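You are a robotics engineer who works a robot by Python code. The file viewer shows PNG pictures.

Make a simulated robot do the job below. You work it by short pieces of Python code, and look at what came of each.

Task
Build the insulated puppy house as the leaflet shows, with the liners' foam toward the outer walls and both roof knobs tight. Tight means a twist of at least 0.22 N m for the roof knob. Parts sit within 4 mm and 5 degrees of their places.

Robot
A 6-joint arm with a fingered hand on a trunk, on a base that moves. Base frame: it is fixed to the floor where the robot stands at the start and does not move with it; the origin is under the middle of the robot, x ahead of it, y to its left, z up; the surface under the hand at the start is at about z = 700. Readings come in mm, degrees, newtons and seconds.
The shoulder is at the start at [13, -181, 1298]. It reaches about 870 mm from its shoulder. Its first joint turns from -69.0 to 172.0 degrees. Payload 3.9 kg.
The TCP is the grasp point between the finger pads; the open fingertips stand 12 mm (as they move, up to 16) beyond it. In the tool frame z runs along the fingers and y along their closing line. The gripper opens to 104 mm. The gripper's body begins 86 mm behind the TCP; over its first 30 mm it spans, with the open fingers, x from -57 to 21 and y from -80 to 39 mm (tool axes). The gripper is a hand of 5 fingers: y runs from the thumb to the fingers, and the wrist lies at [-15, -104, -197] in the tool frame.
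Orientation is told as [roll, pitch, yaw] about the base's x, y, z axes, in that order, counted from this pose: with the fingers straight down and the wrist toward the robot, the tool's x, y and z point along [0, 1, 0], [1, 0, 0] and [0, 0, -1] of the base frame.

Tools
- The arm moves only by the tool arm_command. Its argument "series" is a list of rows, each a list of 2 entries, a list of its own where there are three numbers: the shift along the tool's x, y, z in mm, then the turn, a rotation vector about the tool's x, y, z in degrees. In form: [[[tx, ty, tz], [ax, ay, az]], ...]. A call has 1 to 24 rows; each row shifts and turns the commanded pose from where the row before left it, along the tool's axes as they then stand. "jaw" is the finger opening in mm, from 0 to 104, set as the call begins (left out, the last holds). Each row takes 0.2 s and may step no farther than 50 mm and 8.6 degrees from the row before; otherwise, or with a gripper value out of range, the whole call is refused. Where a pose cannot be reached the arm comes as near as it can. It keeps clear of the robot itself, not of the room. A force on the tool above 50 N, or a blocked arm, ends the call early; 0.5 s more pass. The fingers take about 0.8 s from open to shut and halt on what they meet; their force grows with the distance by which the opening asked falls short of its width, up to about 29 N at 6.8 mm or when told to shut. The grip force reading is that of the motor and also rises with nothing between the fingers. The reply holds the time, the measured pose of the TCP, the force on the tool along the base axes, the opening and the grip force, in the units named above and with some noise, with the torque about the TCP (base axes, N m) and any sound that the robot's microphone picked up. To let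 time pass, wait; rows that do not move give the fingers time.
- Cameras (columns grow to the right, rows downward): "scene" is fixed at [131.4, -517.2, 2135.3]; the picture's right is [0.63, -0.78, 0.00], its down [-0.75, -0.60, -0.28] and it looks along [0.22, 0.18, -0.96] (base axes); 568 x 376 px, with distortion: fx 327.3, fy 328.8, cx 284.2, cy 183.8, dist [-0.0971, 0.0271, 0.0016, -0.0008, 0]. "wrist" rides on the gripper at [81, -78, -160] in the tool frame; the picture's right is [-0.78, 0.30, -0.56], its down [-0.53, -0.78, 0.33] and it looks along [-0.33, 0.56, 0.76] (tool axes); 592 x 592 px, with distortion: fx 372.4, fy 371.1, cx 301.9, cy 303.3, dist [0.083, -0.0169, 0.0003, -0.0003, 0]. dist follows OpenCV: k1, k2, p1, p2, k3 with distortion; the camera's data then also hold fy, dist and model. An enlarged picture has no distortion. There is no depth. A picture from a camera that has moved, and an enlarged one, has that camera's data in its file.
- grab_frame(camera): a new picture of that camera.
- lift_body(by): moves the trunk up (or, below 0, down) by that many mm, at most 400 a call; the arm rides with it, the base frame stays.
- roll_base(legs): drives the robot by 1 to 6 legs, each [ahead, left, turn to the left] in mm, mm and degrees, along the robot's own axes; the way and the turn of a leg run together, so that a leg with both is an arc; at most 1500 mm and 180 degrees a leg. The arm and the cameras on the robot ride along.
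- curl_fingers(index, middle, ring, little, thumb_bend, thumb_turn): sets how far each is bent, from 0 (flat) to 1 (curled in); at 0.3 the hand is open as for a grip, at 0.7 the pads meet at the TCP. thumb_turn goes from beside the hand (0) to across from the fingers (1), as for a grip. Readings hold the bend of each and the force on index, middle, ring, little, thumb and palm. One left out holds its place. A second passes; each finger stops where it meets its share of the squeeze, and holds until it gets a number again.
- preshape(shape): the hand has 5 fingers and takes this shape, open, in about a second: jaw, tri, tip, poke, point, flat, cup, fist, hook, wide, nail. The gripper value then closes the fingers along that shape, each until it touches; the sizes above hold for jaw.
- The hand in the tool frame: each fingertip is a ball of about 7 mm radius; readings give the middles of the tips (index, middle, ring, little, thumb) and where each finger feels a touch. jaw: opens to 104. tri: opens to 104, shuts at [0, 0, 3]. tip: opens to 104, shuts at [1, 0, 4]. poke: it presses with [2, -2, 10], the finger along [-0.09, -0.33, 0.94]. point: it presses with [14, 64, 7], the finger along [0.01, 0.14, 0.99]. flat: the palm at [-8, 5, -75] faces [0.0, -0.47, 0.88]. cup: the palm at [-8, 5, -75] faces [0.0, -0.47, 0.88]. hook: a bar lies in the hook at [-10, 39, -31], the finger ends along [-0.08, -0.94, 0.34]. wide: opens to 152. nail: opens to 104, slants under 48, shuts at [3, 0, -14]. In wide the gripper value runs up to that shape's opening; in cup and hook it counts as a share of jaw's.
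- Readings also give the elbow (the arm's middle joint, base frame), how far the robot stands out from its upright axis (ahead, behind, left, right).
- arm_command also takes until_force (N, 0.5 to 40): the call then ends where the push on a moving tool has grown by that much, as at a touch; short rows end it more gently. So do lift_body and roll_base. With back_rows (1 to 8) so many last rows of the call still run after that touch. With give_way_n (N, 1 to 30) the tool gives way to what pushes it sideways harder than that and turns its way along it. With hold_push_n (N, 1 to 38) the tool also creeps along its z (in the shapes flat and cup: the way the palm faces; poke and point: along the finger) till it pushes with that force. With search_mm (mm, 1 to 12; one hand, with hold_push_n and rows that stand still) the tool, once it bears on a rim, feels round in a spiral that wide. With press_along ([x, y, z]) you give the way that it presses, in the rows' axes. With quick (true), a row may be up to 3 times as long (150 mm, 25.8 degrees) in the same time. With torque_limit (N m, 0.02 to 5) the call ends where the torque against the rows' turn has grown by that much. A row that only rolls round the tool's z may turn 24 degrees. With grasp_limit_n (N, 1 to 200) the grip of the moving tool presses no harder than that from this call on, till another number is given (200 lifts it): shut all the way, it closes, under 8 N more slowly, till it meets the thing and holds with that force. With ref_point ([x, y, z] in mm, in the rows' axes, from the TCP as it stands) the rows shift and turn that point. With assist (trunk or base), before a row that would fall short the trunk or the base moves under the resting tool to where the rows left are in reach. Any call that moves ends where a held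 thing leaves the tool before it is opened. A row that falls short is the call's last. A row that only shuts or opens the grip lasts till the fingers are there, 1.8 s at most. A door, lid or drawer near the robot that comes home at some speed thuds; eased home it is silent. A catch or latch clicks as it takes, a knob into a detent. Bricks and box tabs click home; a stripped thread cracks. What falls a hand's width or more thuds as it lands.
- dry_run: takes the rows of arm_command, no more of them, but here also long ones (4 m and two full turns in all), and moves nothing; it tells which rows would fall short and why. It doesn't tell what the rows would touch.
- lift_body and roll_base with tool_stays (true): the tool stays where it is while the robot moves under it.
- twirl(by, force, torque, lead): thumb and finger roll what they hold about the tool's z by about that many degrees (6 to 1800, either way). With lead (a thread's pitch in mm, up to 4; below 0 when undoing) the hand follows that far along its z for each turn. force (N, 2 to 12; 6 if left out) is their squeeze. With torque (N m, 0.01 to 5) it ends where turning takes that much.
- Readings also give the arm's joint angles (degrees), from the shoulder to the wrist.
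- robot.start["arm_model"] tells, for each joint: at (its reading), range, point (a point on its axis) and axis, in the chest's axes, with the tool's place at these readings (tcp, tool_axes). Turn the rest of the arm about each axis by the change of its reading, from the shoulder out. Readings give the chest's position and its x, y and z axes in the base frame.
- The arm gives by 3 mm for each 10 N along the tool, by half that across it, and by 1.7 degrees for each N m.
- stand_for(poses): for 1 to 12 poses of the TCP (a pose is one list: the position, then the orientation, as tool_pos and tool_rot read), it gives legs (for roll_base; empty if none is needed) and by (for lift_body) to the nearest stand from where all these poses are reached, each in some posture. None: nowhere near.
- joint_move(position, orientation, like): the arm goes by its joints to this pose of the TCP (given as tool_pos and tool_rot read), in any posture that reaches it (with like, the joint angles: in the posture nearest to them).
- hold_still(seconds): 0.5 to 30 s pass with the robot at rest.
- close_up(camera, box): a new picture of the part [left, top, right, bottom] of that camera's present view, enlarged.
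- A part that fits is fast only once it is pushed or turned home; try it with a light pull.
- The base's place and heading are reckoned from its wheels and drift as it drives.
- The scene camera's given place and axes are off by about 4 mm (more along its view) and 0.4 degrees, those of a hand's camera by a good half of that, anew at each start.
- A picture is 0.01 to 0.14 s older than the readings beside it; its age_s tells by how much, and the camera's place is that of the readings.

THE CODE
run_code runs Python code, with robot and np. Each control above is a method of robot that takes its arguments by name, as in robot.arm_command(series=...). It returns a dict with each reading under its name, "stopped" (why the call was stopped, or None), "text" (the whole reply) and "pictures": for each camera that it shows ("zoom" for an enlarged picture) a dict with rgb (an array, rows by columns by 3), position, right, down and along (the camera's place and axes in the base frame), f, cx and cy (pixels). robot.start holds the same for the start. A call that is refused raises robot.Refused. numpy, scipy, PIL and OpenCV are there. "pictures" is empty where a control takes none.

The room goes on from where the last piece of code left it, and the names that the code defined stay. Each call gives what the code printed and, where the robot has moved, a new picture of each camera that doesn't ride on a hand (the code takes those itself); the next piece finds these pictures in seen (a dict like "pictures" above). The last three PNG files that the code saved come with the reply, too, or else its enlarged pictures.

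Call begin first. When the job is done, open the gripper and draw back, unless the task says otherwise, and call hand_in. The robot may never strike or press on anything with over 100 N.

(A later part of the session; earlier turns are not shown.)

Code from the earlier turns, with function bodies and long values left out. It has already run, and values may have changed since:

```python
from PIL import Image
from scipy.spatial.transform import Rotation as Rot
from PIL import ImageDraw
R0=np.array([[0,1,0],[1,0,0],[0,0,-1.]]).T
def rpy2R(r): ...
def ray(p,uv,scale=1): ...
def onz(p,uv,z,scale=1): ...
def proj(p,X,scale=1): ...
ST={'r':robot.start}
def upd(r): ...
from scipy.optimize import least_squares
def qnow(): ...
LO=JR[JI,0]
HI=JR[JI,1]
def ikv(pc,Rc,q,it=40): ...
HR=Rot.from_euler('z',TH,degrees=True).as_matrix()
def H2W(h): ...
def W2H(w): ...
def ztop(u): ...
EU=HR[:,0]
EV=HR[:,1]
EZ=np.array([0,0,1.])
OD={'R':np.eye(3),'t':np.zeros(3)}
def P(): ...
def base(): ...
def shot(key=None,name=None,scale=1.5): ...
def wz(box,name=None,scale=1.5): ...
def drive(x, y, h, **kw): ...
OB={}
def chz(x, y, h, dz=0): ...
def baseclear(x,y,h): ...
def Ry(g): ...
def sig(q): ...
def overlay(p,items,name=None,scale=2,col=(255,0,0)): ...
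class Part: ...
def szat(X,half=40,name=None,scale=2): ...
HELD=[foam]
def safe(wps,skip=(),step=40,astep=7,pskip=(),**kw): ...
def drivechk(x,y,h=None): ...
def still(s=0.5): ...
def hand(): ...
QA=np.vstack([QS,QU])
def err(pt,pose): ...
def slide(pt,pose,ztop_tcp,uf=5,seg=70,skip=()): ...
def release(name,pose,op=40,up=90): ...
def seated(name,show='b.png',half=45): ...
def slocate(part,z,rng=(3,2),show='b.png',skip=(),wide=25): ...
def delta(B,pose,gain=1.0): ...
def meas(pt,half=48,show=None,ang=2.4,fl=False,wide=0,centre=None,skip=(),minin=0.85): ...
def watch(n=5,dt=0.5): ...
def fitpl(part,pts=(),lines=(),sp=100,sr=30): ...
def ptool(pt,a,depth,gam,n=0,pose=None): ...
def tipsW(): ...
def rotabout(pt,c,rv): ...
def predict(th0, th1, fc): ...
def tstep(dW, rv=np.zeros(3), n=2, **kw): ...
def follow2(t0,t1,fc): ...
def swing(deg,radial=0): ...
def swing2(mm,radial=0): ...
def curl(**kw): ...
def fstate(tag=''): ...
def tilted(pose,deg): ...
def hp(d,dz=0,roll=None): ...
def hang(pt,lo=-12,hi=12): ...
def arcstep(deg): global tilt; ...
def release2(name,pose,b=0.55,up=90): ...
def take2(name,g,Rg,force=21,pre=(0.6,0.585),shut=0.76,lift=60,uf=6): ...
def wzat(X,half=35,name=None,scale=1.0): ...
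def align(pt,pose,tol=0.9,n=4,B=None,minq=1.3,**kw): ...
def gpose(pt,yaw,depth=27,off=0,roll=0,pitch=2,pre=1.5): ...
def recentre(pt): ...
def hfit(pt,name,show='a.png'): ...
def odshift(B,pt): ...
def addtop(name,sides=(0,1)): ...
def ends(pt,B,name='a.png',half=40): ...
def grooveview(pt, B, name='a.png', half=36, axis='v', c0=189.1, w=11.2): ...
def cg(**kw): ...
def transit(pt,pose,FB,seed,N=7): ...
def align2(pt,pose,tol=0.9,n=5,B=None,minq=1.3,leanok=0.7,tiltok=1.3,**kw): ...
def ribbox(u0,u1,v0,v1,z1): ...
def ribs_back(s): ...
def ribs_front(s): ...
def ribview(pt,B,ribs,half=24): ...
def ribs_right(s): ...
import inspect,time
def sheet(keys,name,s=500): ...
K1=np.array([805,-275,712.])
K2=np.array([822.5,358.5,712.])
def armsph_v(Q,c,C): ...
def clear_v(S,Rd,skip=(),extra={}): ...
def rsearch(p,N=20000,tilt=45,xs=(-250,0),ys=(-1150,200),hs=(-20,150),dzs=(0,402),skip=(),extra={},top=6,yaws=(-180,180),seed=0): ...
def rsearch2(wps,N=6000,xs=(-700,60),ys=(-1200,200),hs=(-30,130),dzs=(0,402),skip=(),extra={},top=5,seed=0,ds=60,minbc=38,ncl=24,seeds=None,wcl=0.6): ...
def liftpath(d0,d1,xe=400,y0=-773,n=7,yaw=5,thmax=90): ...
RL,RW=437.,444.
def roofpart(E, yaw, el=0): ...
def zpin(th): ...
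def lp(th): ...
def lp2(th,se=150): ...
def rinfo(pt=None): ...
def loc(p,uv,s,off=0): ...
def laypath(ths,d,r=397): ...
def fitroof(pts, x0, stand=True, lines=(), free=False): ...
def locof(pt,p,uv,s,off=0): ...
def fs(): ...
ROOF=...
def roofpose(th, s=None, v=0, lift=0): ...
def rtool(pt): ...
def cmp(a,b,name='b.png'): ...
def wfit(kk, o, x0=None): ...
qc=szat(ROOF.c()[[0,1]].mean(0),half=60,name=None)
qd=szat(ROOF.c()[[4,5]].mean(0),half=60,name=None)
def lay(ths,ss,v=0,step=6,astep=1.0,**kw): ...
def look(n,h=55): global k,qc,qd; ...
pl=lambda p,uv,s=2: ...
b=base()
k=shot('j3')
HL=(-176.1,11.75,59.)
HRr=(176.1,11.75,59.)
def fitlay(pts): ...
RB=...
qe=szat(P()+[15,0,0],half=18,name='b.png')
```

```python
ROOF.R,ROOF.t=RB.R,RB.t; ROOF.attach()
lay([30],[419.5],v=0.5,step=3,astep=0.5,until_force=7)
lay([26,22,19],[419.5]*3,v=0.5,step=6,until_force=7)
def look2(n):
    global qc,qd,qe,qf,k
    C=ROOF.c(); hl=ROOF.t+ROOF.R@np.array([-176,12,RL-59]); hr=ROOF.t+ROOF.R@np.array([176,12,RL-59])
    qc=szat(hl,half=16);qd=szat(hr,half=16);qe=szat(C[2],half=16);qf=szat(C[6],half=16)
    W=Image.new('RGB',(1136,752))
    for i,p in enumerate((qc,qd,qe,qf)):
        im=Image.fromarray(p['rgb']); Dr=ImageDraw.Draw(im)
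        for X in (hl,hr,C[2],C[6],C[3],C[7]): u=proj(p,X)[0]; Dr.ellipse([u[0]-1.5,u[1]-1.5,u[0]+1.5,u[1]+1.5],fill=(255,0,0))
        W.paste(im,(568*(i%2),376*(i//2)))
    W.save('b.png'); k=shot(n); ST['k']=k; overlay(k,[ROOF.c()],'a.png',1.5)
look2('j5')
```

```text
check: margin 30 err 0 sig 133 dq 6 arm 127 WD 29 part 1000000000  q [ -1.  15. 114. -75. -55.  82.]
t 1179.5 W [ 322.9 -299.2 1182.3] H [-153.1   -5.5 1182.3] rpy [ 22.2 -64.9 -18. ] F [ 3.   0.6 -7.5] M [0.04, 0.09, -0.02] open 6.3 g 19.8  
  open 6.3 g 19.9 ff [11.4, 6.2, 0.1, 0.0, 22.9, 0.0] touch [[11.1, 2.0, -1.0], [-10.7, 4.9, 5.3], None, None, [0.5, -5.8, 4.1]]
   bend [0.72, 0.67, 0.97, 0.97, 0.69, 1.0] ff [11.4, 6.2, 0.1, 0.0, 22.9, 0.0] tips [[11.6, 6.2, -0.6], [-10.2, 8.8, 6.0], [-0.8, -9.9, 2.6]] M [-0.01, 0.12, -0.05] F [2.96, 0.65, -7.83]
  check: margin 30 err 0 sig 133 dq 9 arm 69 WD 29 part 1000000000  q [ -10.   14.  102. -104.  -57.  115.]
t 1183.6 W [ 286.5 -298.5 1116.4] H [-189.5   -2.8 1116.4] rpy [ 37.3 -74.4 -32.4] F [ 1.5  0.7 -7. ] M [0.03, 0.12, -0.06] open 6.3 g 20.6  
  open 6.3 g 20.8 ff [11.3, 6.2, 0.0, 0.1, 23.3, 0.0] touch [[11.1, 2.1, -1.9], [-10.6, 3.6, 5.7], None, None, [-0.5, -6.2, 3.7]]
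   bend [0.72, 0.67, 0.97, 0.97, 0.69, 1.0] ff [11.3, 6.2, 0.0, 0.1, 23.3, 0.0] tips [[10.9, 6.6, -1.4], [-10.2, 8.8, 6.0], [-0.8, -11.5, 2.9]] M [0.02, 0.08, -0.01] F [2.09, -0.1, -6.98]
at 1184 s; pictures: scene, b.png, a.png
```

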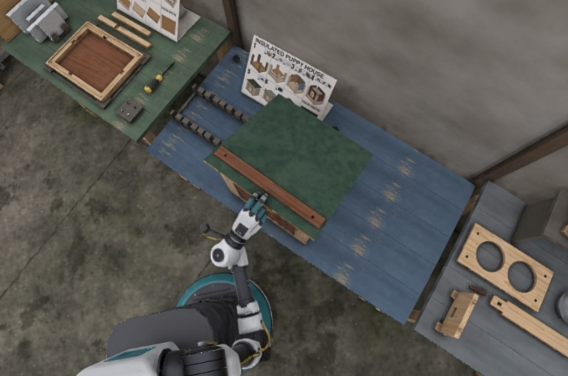

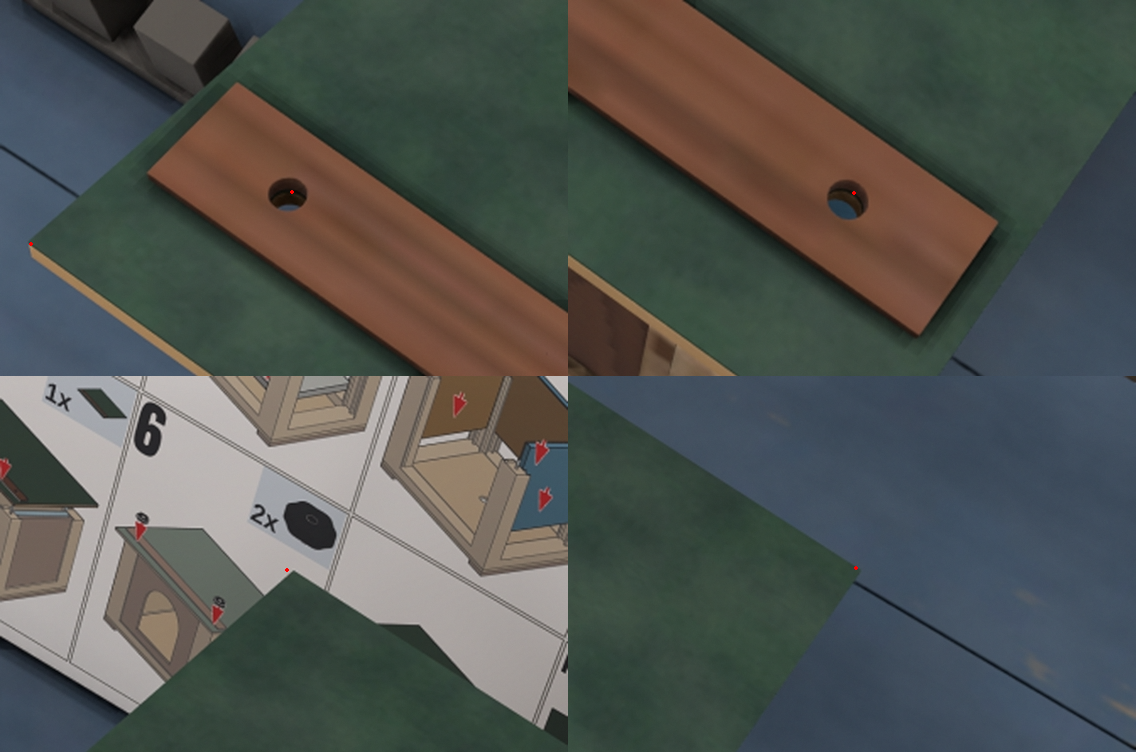

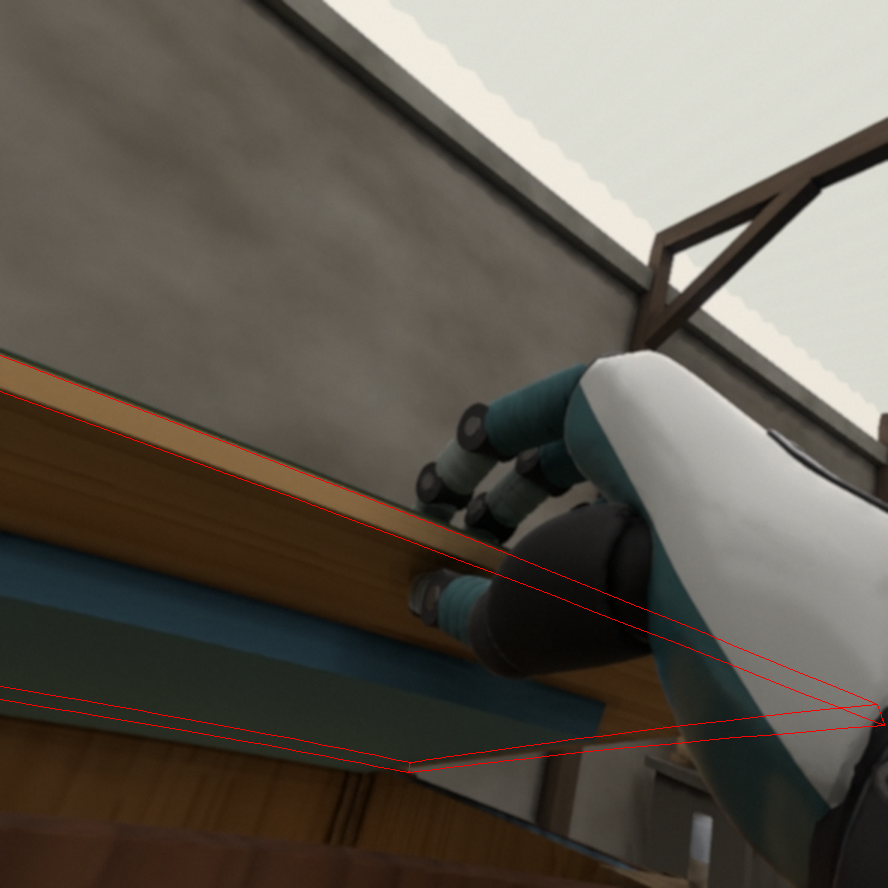

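```python
RB,xx=fitlay([(qc,(287.5,194),1,HL),(qc,(29,245),1,(-222,4.25,0)),(qd,(279.5,199.5),1,HRr),(qe,(293,195),1,(-222,4.25,RL)),(qf,(292,196),1,(222,4.25,RL))]); rinfo(RB)
ROOF.R,ROOF.t=RB.R,RB.t; ROOF.attach()
US,VS=-166.4,0.5
sof=lambda th:(189.5-US)/np.cos(np.radians(th))+61
print(sof(13.4),sof(12.5),sof(8))
lay([17,15,13.4],[423,sof(13.4),sof(13.4)],v=VS,step=3,astep=0.5,until_force=4)
look2('j6')
```

```text
s 422.0 v 3.0 elev 18.8 turn -0.55 res [0.5 0.3 0.6 0.4 0.4]
  rear v -1.2
  roof yaw 2.6 (house 3.1) side tilt(right up) 0.2 elev 18.8 pinch local a 4.3 n 4.5 depth 21.6
426.86022327682565 425.5410791445338 420.3976330593761
  check: margin 36 err 0 sig 151 dq 5 arm 63 WD 29 part 1000000000  q [ -12.   13.   95. -116.  -62.  129.]
t 1187.4 W [ 270.1 -301.2 1082.2] H [-206.    -4.7 1082.2] rpy [ 54.2 -78.1 -48.3] F [ 2.3  1.6 -6.8] M [0.0, 0.1, 0.0] open 6.4 g 20.3  
  open 6.4 g 20.4 ff [11.3, 6.2, 0.0, 0.0, 23.5, 0.1] touch [[11.0, 2.2, -1.1], [-11.2, 4.3, 4.9], None, None, [-0.6, -5.9, 4.2]]
   bend [0.72, 0.67, 0.97, 0.97, 0.69, 1.0] ff [11.3, 6.2, 0.0, 0.0, 23.5, 0.1] tips [[10.9, 6.6, -1.4], [-10.2, 8.8, 6.0], [-0.8, -11.5, 2.9]] M [0.02, 0.09, -0.02] F [1.87, 0.73, -6.64]
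at 1188 s; pictures: scene, b.png, a.png
```

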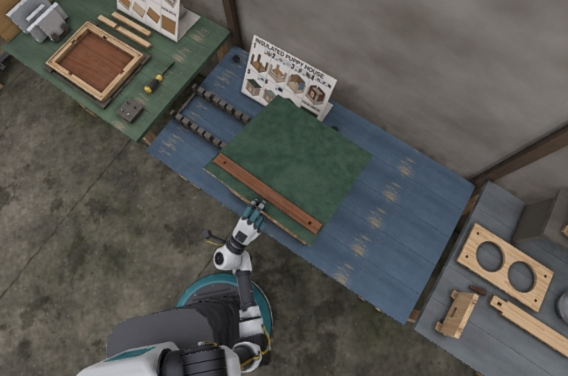

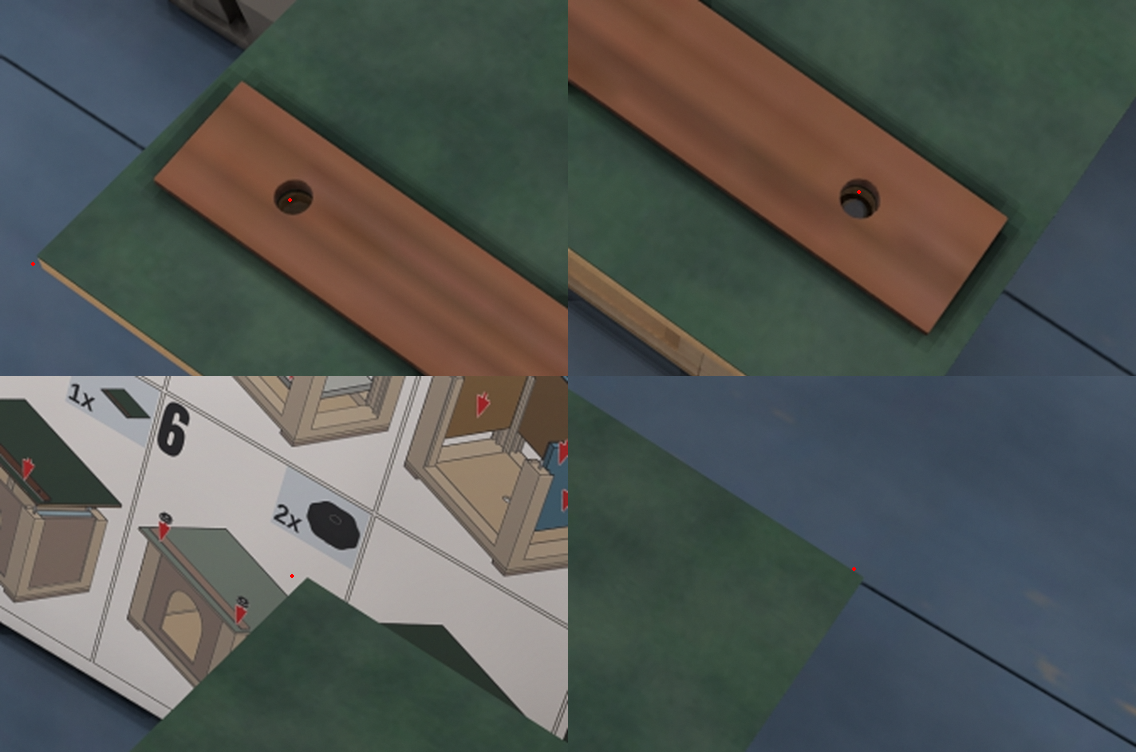

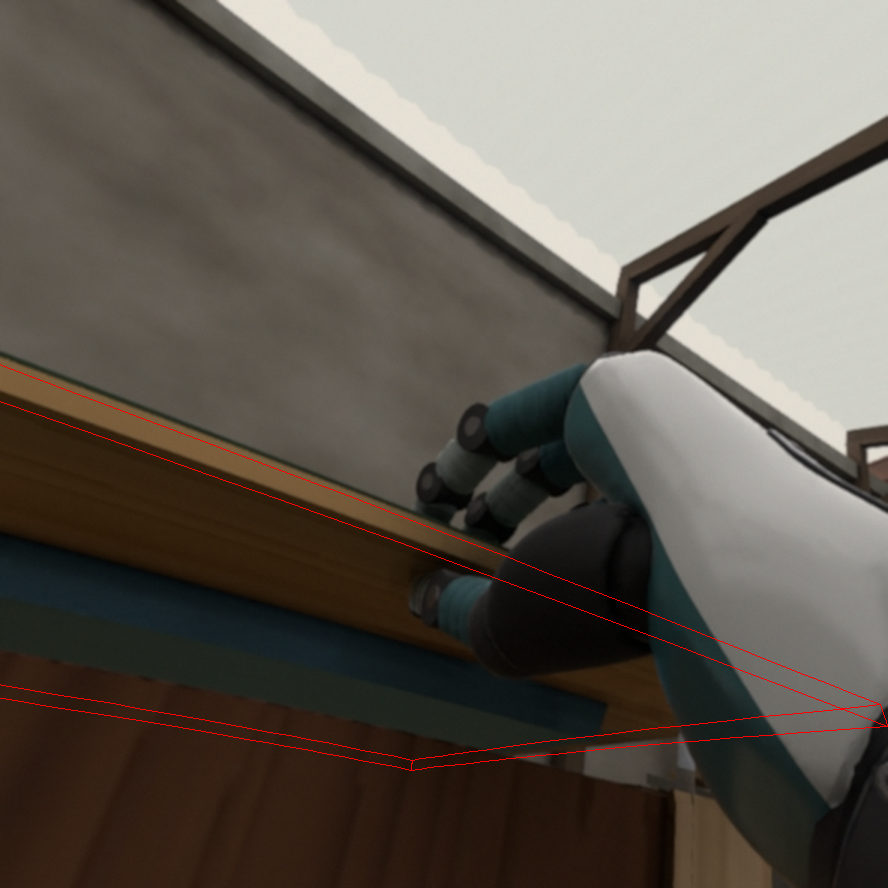

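```python
RB,xx=fitlay([(qc,(293.3,197),1,HL),(qc,(37,259),1,(-222,4.25,0)),(qd,(291.5,199),1,HRr),(qe,(307,202),1,(-222,4.25,RL)),(qf,(295,202),1,(222,4.25,RL))]); rinfo(RB)
def holes(pt): return [W2H(pt.t+pt.R@np.array([a,-4.25,RL-61])) for a in (-176.1,176.1)]
print(holes(RB))
z=wz([425,465,490,540],'a.png',1.5)
hl=RB.t+RB.R@np.array([-176,12,RL-59]); hr=RB.t+RB.R@np.array([176,12,RL-59])
za=szat(hl,half=5,name=None); zb=szat(hr,half=5,name=None)
W=Image.new('RGB',(1136,376))
for i,(p,v_) in enumerate(((za,176.5),(zb,-175.5))):
    im=Image.fromarray(p['rgb']).point(lambda v:min(255,int(255*(v/255)**0.55))); Dr=ImageDraw.Draw(im)
    t=np.linspace(0,2*np.pi,40); C_=np.array([H2W(np.array([US+3.5*np.cos(a),v_+3.5*np.sin(a),1057])) for a in t]); Dr.line([tuple(u) for u in proj(p,C_)],fill=(0,255,0)); W.paste(im,(568*i,0))
W.save('b.png')
```

```text
s 426.7 v 1.1 elev 13.3 turn -0.31 res [0.7 0.6 0.8 0.6 0.9]
  rear v -1.2
  roof yaw 2.8 (house 3.1) side tilt(right up) 0.1 elev 13.3 pinch local a 4.3 n 5.8 depth 20.8
[array([-165.4,  176.9, 1062.2]), array([-167.2, -175.3, 1062.6])]
at 1188 s; pictures: a.png, b.png
```

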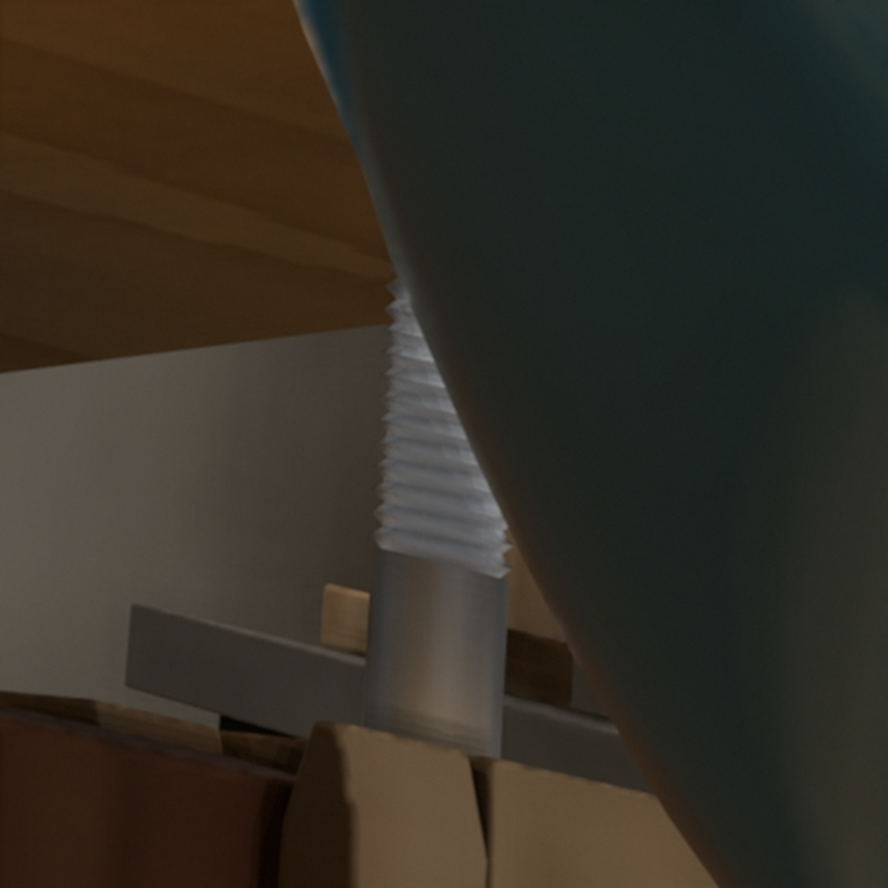

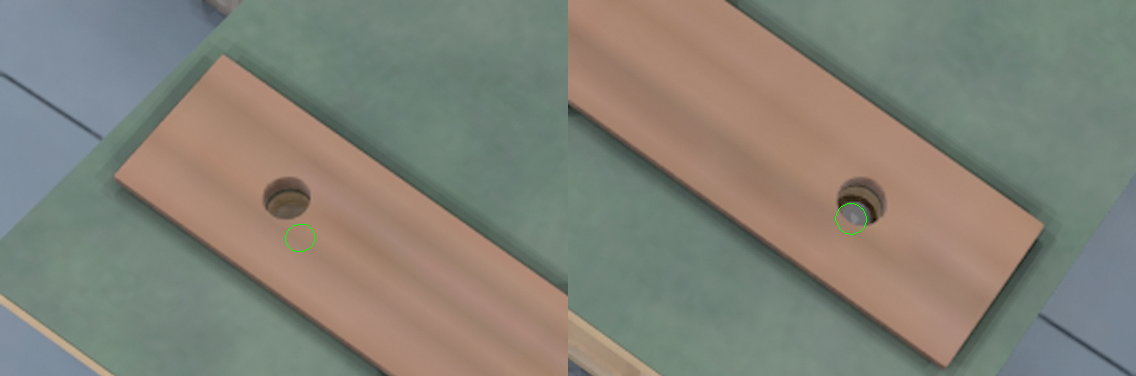

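```python
def dstep(dz,du=0,dv=0):
    r=tstep(EZ*dz+EU*du+EV*dv,rv=EV*(dz/400.),n=1); f=np.array(r['mean force']); f=OD['R']@f@HR; print('     mean',f.round(1),'M',r['moment']); return f
for i in range(7):
    f=dstep(-2.5)
    if f[2]>-3.5: break
ROOF.follow(); look2('j7')
```

```text
H [-206.    -6.  1077.8] F(H) [-0.8 -1.3 -6.2] ff [11.5, 6.5, 0.1, 0.0, 24.1, 0.0] 
     mean [ 0.1  0.4 -6.3] M [-0.02, 0.11, -0.01]
  H [-205.6   -4.6 1075.6] F(H) [-1.6 -0.7 -6.6] ff [11.4, 6.5, 0.1, 0.0, 24.1, 0.1] 
     mean [-0.9 -0.4 -6.3] M [0.05, 0.09, 0.0]
  H [-205.3   -5.4 1074.5] F(H) [-0.3 -0.1 -6.1] ff [11.7, 6.4, 0.0, 0.1, 24.3, 0.1] 
     mean [-1.  -0.3 -5.8] M [0.06, 0.15, 0.0]
  H [-204.8   -4.3 1071.6] F(H) [-0.2 -0.2 -7. ] ff [11.6, 6.6, 0.1, 0.0, 24.1, 0.1] 
     mean [-0.2  0.1 -6.6] M [0.01, 0.13, -0.03]
  H [-204.6   -4.3 1069.2] F(H) [-1.2 -0.8 -5.5] ff [11.7, 6.5, 0.1, 0.0, 24.0, 0.1] 
     mean [-0.9 -0.2 -6.1] M [0.0, 0.12, -0.03]
  H [-207.2   -5.  1066.2] F(H) [-1.3  0.3 -6. ] ff [11.6, 6.4, 0.1, 0.0, 24.0, 0.0] 
     mean [-0.7 -0.6 -6.3] M [0.01, 0.11, 0.0]
  H [-205.3   -5.4 1063.2] F(H) [-0.5 -0.  -5.7] ff [11.7, 6.5, 0.0, 0.0, 24.2, 0.0] 
     mean [-1.2 -0.4 -6. ] M [0.03, 0.11, 0.0]
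at 1194 s; pictures: scene, b.png, a.png
```

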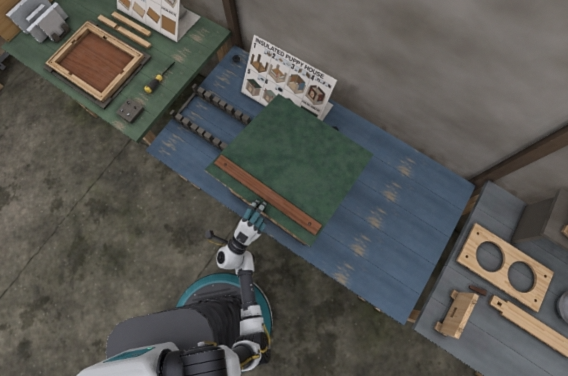

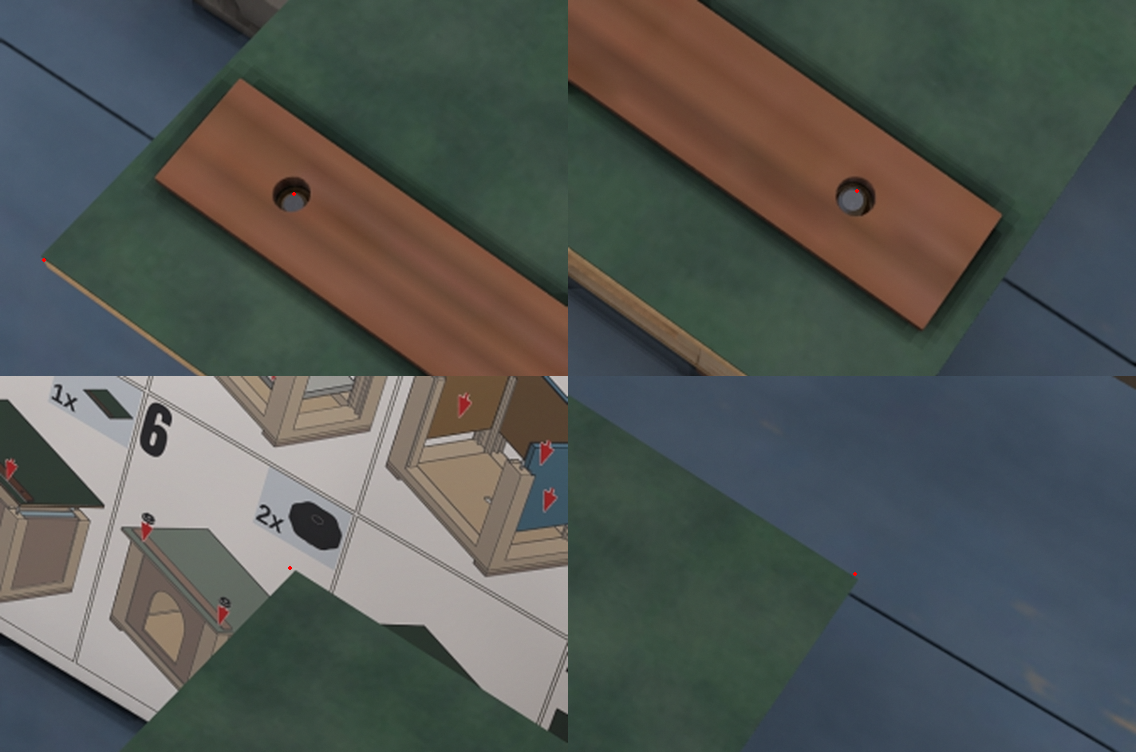

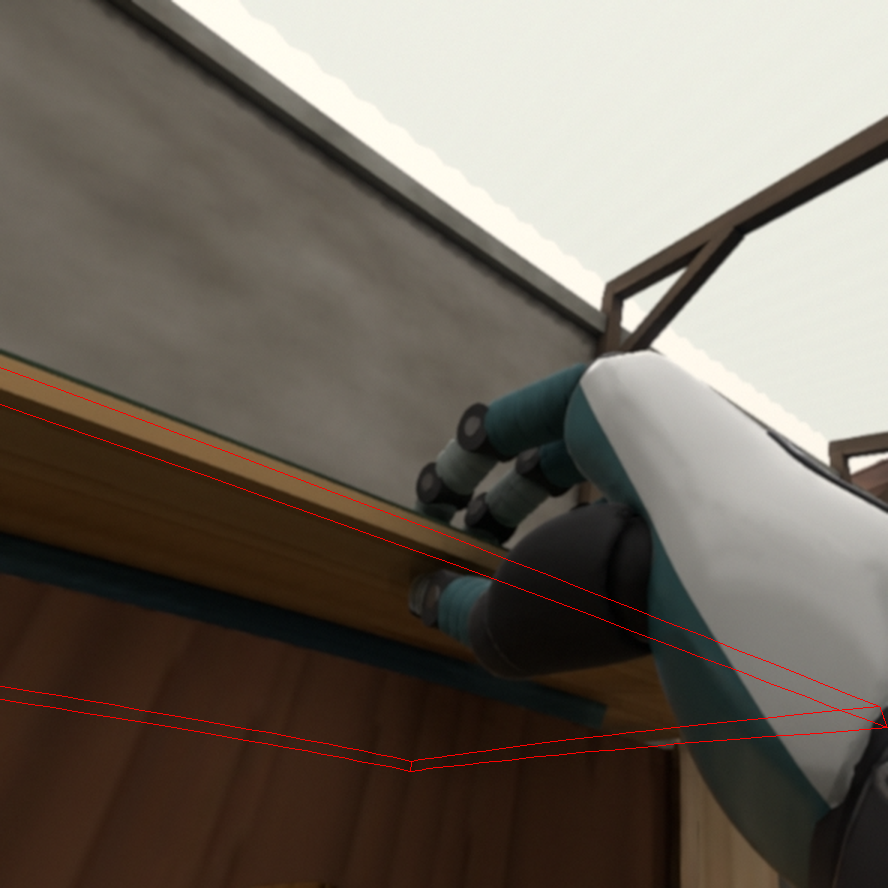

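```python
for i in range(11):
    f=dstep(-2.5)
    if f[2]>-1.5: break
ROOF.follow(); hand(); look2('j8')
```

```text
H [-205.2   -5.4 1061.3] F(H) [-0.8 -0.3 -5.3] ff [11.7, 6.4, 0.0, 0.0, 24.1, 0.0] 
     mean [-0.8 -0.1 -5.7] M [0.02, 0.1, 0.01]
  H [-204.5   -4.7 1058. ] F(H) [-1.2  0.5 -5.9] ff [11.6, 6.5, 0.0, 0.0, 24.2, 0.0] 
     mean [-1.   0.1 -6.1] M [0.04, 0.16, -0.02]
  H [-204.3   -5.2 1055.3] F(H) [-1.  -0.9 -6.1] ff [11.6, 6.5, 0.0, 0.0, 24.2, 0.0] 
     mean [-1.2  0.  -6.2] M [0.02, 0.05, -0.02]
  H [-205.3   -5.3 1053.2] F(H) [-2.4  0.2 -6.1] ff [11.9, 6.5, 0.1, 0.0, 24.2, 0.0] 
     mean [-1.2  0.3 -5.6] M [0.04, 0.1, -0.03]
  H [-205.7   -4.1 1049.6] F(H) [-0.6 -0.4 -6.6] ff [11.7, 6.5, 0.1, 0.0, 24.1, 0.0] 
     mean [-0.3 -0.6 -5.9] M [0.07, 0.1, -0.06]
  H [-205.8   -5.2 1048.4] F(H) [ 0.3  0.4 -6.2] ff [11.3, 6.8, 0.0, 0.0, 24.0, 0.0] 
     mean [-0.3  0.3 -6.1] M [-0.01, 0.1, 0.01]
  H [-205.3   -5.4 1045.9] F(H) [-1.9 -0.7 -6. ] ff [11.5, 6.6, 0.0, 0.0, 24.3, 0.0] 
     mean [-1.6 -0.1 -5.8] M [0.0, 0.11, 0.0]
  H [-205.1   -4.7 1043.6] F(H) [-2.6 -1.  -5.5] ff [11.6, 6.7, 0.1, 0.0, 24.2, 0.0] 
     mean [-0.8 -0.1 -6.2] M [0.01, 0.13, -0.02]
  H [-204.7   -4.3 1040.1] F(H) [-1.8 -0.7 -5.5] ff [11.7, 6.7, 0.1, 0.0, 24.4, 0.0] 
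     mean [-1.6  0.  -5.9] M [0.02, 0.12, -0.03]
  H [-205.    -3.6 1039.3] F(H) [-0.5 -0.7 -1.5] ff [12.9, 7.6, 0.0, 0.0, 22.6, 0.1] 
     mean [-0.2 -0.3 -3.5] M [0.01, 0.11, -0.01]
  H [-204.   -3. 1038.] F(H) [ 0.1 -0.2  3.7] ff [14.7, 8.9, 0.0, 0.1, 19.4, 0.0] 
     mean [0.6 0.1 4. ] M [0.05, 0.11, -0.01]
  open 6.4 g 21.6 ff [14.7, 8.9, 0.0, 0.1, 19.4, 0.0] touch [[10.7, 2.8, -2.2], [-10.1, 5.0, 4.8], None, None, [-1.2, -4.8, 3.5]]
at 1202 s; pictures: scene, b.png, a.png
```

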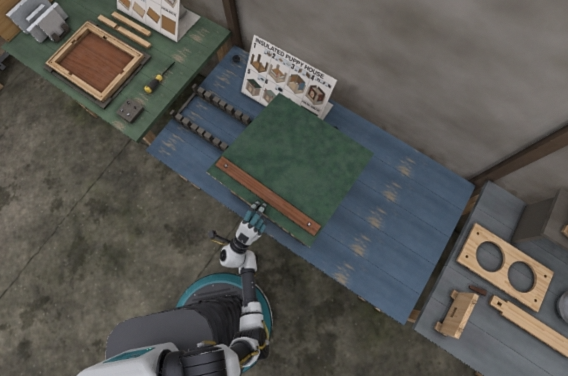

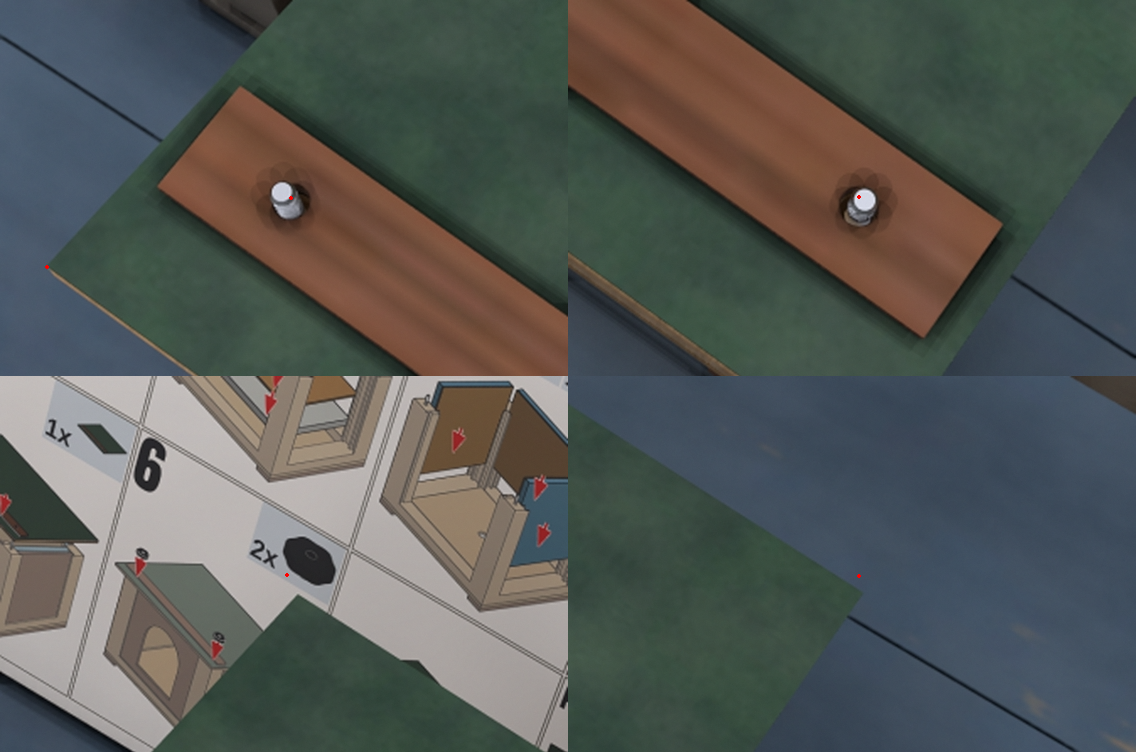

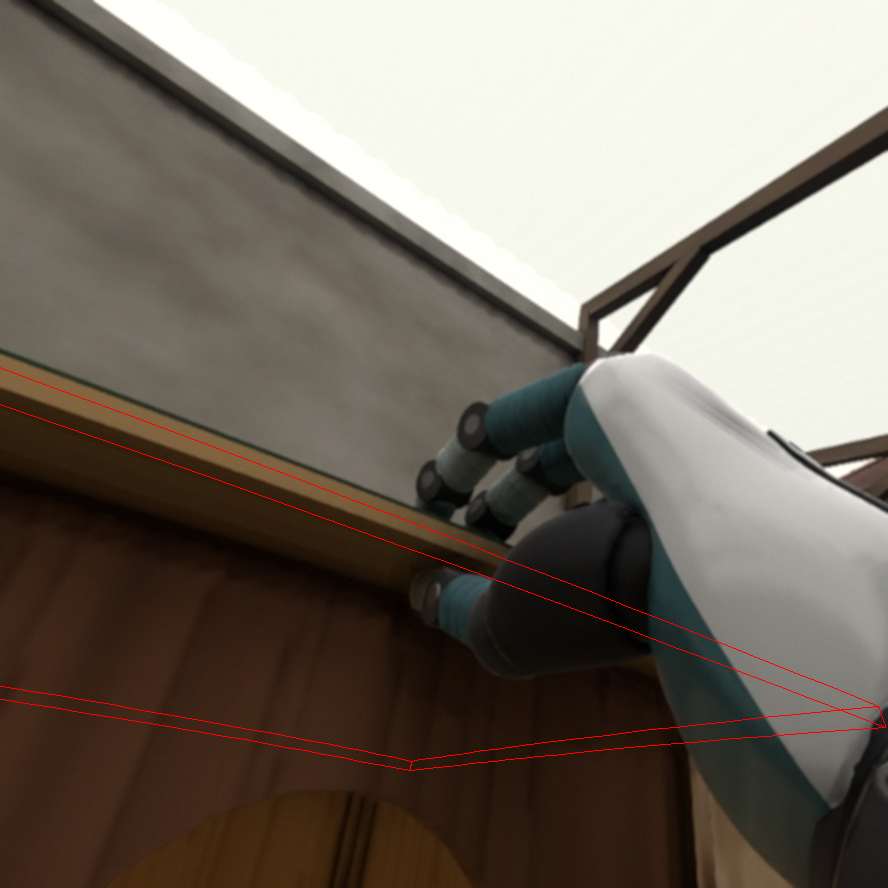

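```python
tstep(EZ*1.2,n=1)
cg(index=0.5,middle=0.5,thumb_bend=0.5); still(0.6); hand(); print(ST['r']['fingertips'])
HELD[:]=[]
tstep(-EU*50,n=4)
OB['roof']=ROOFON=(H2W(np.array([-8.5,0,ztop(-8.5)+6])),HR@Ry(8),np.array([219,222,7.]))
safe([(P()-EU*60+EZ*0,rpy2R([0,-80,3]))]); still(0.5)
k=shot('k7','a.png',1.5)
qc=szat(H2W(np.array([0,0,1000])),half=80,name='b.png')
```

```text
H [-204.    -3.  1038.1] F(H) [-0.6 -0.1  3.2] ff [14.3, 8.4, 0.1, 0.0, 20.1, 0.1] 
  curl [0.51, 0.5, 0.97, 0.97, 0.5, 1.0] ff [0.0, 0.1, 0.0, 0.0, 0.0, 0.0] open 51.0 F [ 0.4  0.4 -0.7]  []
  open 51.9 g 0.1 ff [0.0, 0.1, 0.1, 0.0, 0.1, 0.0] touch None
[[5.9, 33.1, 3.9], [-10.7, 33.5, 4.3], [-23.8, -12.8, -57.9], [-34.6, -12.1, -62.0], [-3.7, -34.6, 1.7]]
  H [-254.6   -4.5 1038. ] F(H) [-0.2  1.1 -0.3] ff [0.0, 0.0, 0.1, 0.0, 0.1, 0.0] 
  check: margin 23 err 0 sig 164 dq 5 arm 65 roof 33  q [ -24.    0.  100. -132.  -62.  126.]
t 1206.9 W [ 165.9 -306.5 1036.6] H [-310.3   -4.3 1036.6] rpy [  4.8 -80.4  -1.1] F [-0.6  0.9 -0.6] M [-0.02, 0.02, -0.01] open 51.9 g 0.1  
   !! out of reach, approached as far as the arm can: row 2 (row 2: the arm would meet the robot's body; short by 5.0 mm and 1.0 degrees)
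at 1207 s; pictures: scene, a.png, b.png
```

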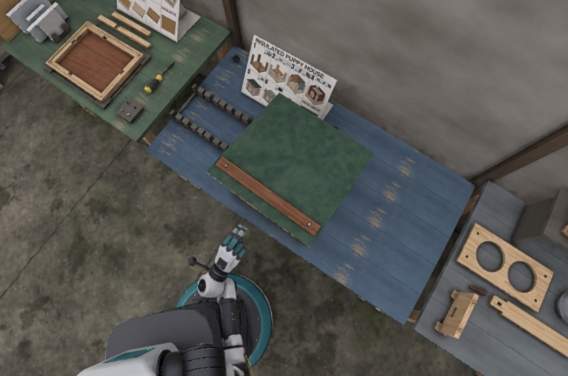

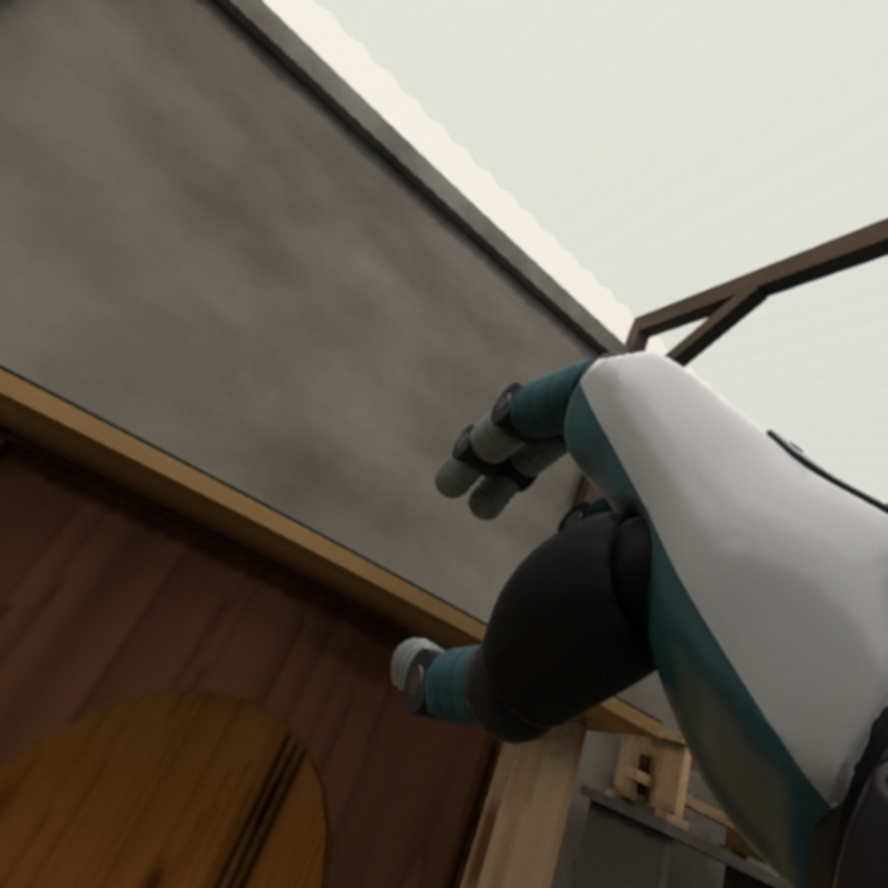

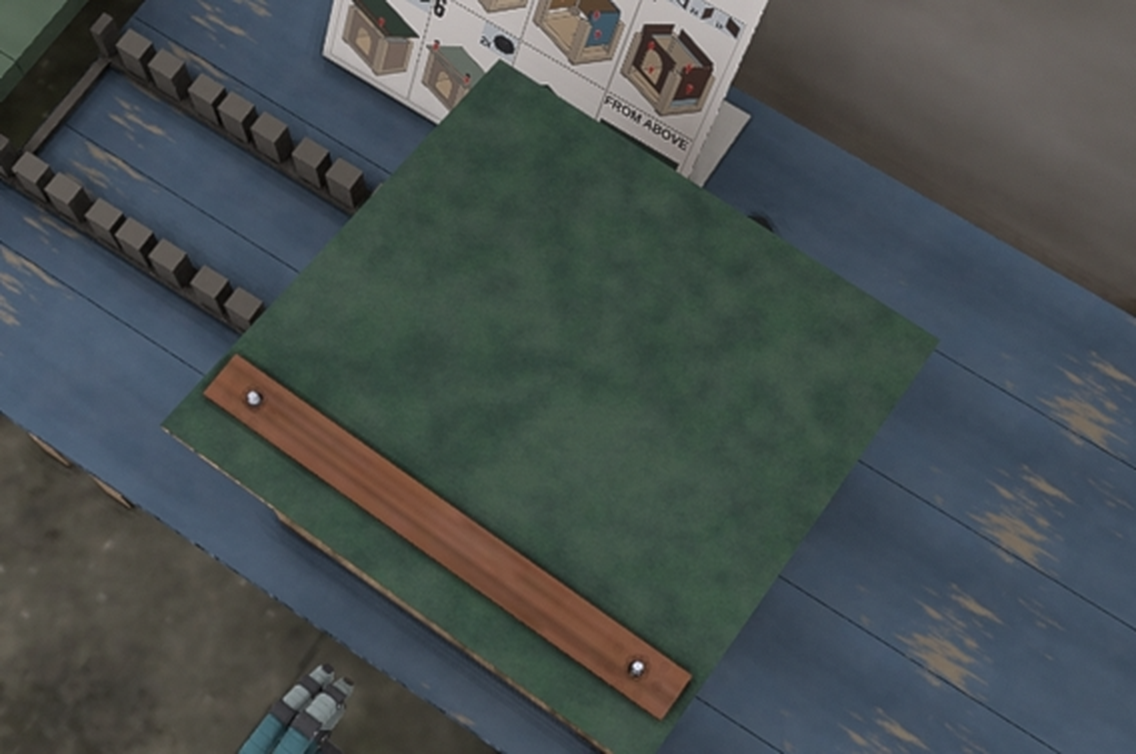

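```python
ST['k']=k; z=wz([340,440,440,540],'a.png',1.5)
def rs3(p,N=60000,roll=(-45,45),pitch=(-12,5),yaws=(-180,180),xs=(-250,0),ys=(-1150,200),hs=(-20,150),dzs=(0,402),top=6,seed=0,wt=0.0,minbc=37,ncl=32):
    g=np.random.default_rng(seed); M=4000; st=np.c_[g.uniform(*xs,M),g.uniform(*ys,M),g.uniform(*hs,M),g.uniform(*dzs,M)]
    st=st[[baseclear(*s[:3])>minbc for s in st]]; chs=[chz(*s) for s in st]; c=np.array([a for a,_ in chs]);C=np.array([a for _,a in chs])
    NN=N*20; i=g.integers(len(st),size=NN); rpy=np.c_[g.uniform(*roll,NN),g.uniform(*pitch,NN),g.uniform(*yaws,NN)]; R=Rot.from_euler('xyz',rpy,degrees=True).as_matrix()@R0
    d=np.linalg.norm((c+C@np.array([40,-178,2.]))[i]-(p+R@np.array([-15,-104,-197.])),axis=1); w=np.where(d<655)[0][:N]; i,rpy,R=i[w],rpy[w],R[w]; c=c[i];C=C[i];st=st[i]
    if not len(w): print('none'); return
    Ct=C.transpose(0,2,1); q,e=ikv(np.einsum('nij,nj->ni',Ct,p-c),Ct@R,QA[g.integers(len(QA),size=len(w))].astype(float),it=25)
    ok=e<1; q,c,C,st,rpy,R=q[ok],c[ok],C[ok],st[ok],rpy[ok],R[ok]; print('reach',ok.sum())
    if not ok.any(): return
    S,Rd=armsph_v(q,c,C); sel=np.r_[np.arange(25),30,31]; cl,nm=clear_v(S[:,sel],Rd[sel]); mg=np.minimum(q-LO,HI-q).min(1); sg=sig(q); tl=np.degrees(np.arccos(-R[:,2,2]))
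    sc=np.minimum(np.minimum(mg*2,sg),cl)-wt*tl
    for j in np.argsort(-sc)[:top]: print(st[j].round(),'rpy',rpy[j].round(),'tilt %.0f m%.0f s%.0f cl%.0f'%(tl[j],mg[j],sg[j],cl[j]),nm[j],q[j].round())
t0=time.time()
print('K1 level pinch'); rs3(K1,N=40000,xs=(-40,90),ys=(-850,-500),hs=(30,125),dzs=(150,402),yaws=(20,180),top=5)
print('K1 poke'); rs3(K1+[0,0,12],N=40000,pitch=(-60,-20),xs=(-40,90),ys=(-850,-500),hs=(30,125),dzs=(150,402),yaws=(40,150),top=5)
print('K2 level pinch'); rs3(K2,N=30000,xs=(-150,60),ys=(-200,400),hs=(20,125),dzs=(150,402),yaws=(-90,110),top=5)
print('K2 upright'); rs3(K2,N=30000,roll=(-3,3),pitch=(-3,3),xs=(-150,60),ys=(-200,400),hs=(20,125),dzs=(150,402),yaws=(-90,110),top=5)
print(time.time()-t0)
```

```text
K1 level pinch
reach 18109
[  17. -677.   75.  389.] rpy [-43. -11. 130.] tilt 44 m41 s40 cl25 postBR [-25. 102.  60.  32.  46.  18.]
[  28. -719.   84.  381.] rpy [-42.  -9. 131.] tilt 42 m34 s22 cl34 postBR [ 27.  74.  36. -42.  60.  47.]
[  28. -731.   64.  391.] rpy [35. -1. 41.] tilt 35 m12 s55 cl15 roof [-51. 135.  48.  53.  39. 131.]
[  28. -731.   64.  391.] rpy [40. -7. 41.] tilt 41 m13 s62 cl14 postBR [-49. 134.  55.  70.  39. 113.]
[  26. -782.   92.  379.] rpy [-44.  -0. 128.] tilt 44 m32 s13 cl20 postBR [ 21.  78.  34. -42.  50.  49.]
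K1 poke
reach 15841
[  22. -687.   70.  398.] rpy [  4. -42.  91.] tilt 42 m42 s42 cl33 postBR [ 65.  60.  44. 115. -67. -69.]
[  37. -623.   74.  363.] rpy [ 20. -30.  72.] tilt 36 m21 s37 cl32 postBR [ 26.  79.  55. 143. -52. -57.]
[  34. -643.   73.  365.] rpy [ 44. -20.  41.] tilt 48 m15 s29 cl29 postBR [ 15.  82.  67. 149. -29. -27.]
[  28. -699.   65.  369.] rpy [-28. -38. 119.] tilt 46 m40 s40 cl28 postBR [ 70.  49.  42. 105. -69. -97.]
[  28. -731.   64.  391.] rpy [-22. -43. 114.] tilt 47 m33 s28 cl33 table [ 80.  45.  35. 101. -70. -93.]
K2 level pinch
reach 13249
[-58.  97.  70. 389.] rpy [ 15.  -3. -14.] tilt 16 m39 s60 cl55 green [-13. 108.  77.  64. -42. 110.]
[-110.  175.   61.  401.] rpy [ 12. -10.  -7.] tilt 16 m30 s65 cl51 green [-23. 117.  71.  63. -27. 106.]
[-40.  58.  59. 369.] rpy [4. 3. 8.] tilt 5 m39 s58 cl51 leaflet [ 83.  31.  41.   1. -74.  30.]
[-47.  84.  75. 352.] rpy [ 10.  -5. -10.] tilt 11 m43 s51 cl51 green [-21. 104.  74.  59. -42. 109.]
[-40.  58.  59. 369.] rpy [5. 5. 1.] tilt 7 m34 s50 cl58 leaflet [ 86.  30.  36.  -2. -74.  36.]
K2 upright
reach 5618
[-39.  52.  67. 343.] rpy [3. 2. 6.] tilt 4 m40 s54 cl54 green [ 73.  40.  42.   6. -71.  34.]
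[-40.  58.  59. 369.] rpy [ 0.  1. 12.] tilt 1 m40 s61 cl53 green [ 82.  30.  42.   1. -73.  25.]
[-60.  96.  62. 356.] rpy [ 0.  1. 11.] tilt 1 m39 s54 cl53 green [ 77.  38.  41.   7. -70.  23.]
[-40.  58.  59. 369.] rpy [-0.  1. 15.] tilt 1 m41 s62 cl52 green [ 82.  30.  43.   2. -73.  22.]
[-39.  52.  67. 343.] rpy [-0.  0. 12.] tilt 0 m43 s60 cl52 green [ 70.  41.  45.   7. -70.  29.]
40.541388750076294
at 1207 s; pictures: a.png
```

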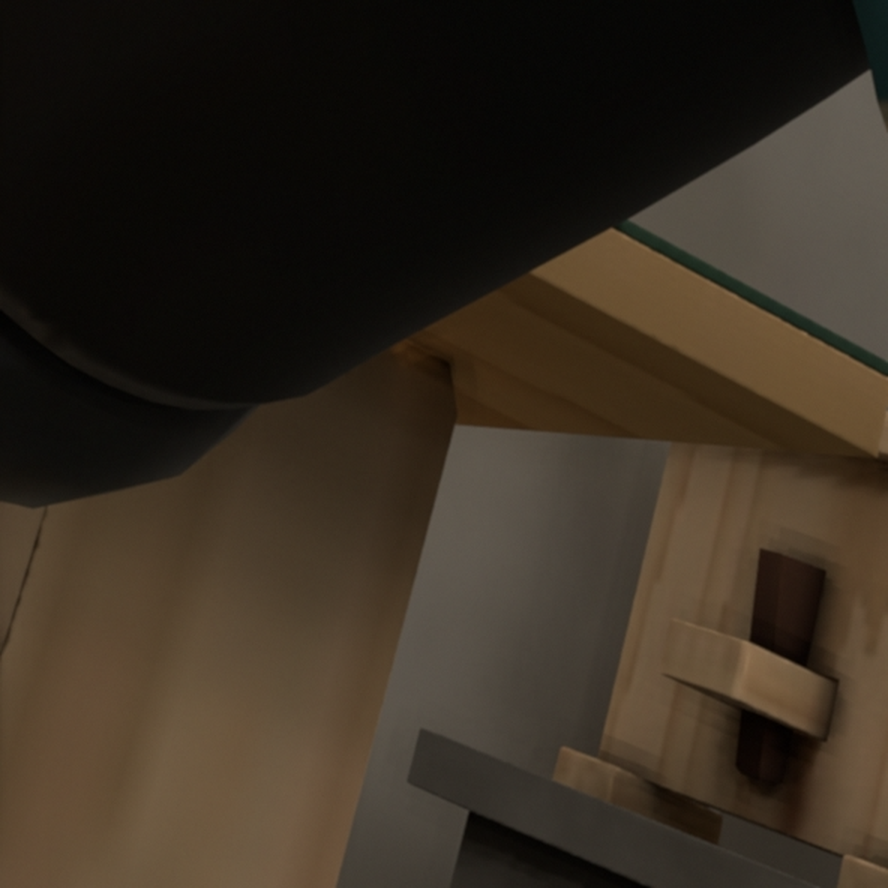

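```python
b=base()
safe([(np.array([230,-330,1130.]),rpy2R([0,-50,5])),(np.array([380,-270,1220.]),rpy2R([0,0,0]))],step=45,astep=8)
upd(robot.preshape(shape='tri')); print(ST['r']['fingertips'])
assert drivechk(-300,70,62)>30
drive(-300,70,62); print(qnow())
k=shot('n0','a.png',1.5)
```

```text
check: margin 0 err 3 sig 93 dq 16 arm 94 roof 8  q [  50.   22.   94.   -8. -115.   32.]
t 1209.1 W [ 203.4 -318.9 1090.5] H [-273.5  -18.7 1090.5] rpy [  0.1 -62.8   4.3] F [-0.4 -0.8 -0.6] M [0.02, -0.04, -0.01] open 51.9 g 0.0  
   !! out of reach, approached as far as the arm can: row 3 (row 3: the arm would meet the robot's body; short by 19.0 mm and 5.0 degrees)
[[8.3, 57.0, 3.1], [-9.1, 58.0, 4.2], [-24.2, -9.5, -56.3], [-35.5, -10.1, -62.0], [0.5, -58.4, 2.8]]
drive: arm 99 roof 29 part 1000000000  base 270
t 1214.1 W [ 158.8  242.3 1089.4] H [-287.4  544.2 1089.4] rpy [  0.2 -63.   15.3] F [ 0.8 -0.4  0. ] M [-0.02, 0.02, 0.02] open 96.2 g 0.0  
base [-306.6   72.9   62. ] stands out [406.0, 321.0, 291.0, 368.0]
[-23.2   0.4 119.3 -97.6 -46.3  91.1]
at 1215 s; pictures: scene, a.png
```

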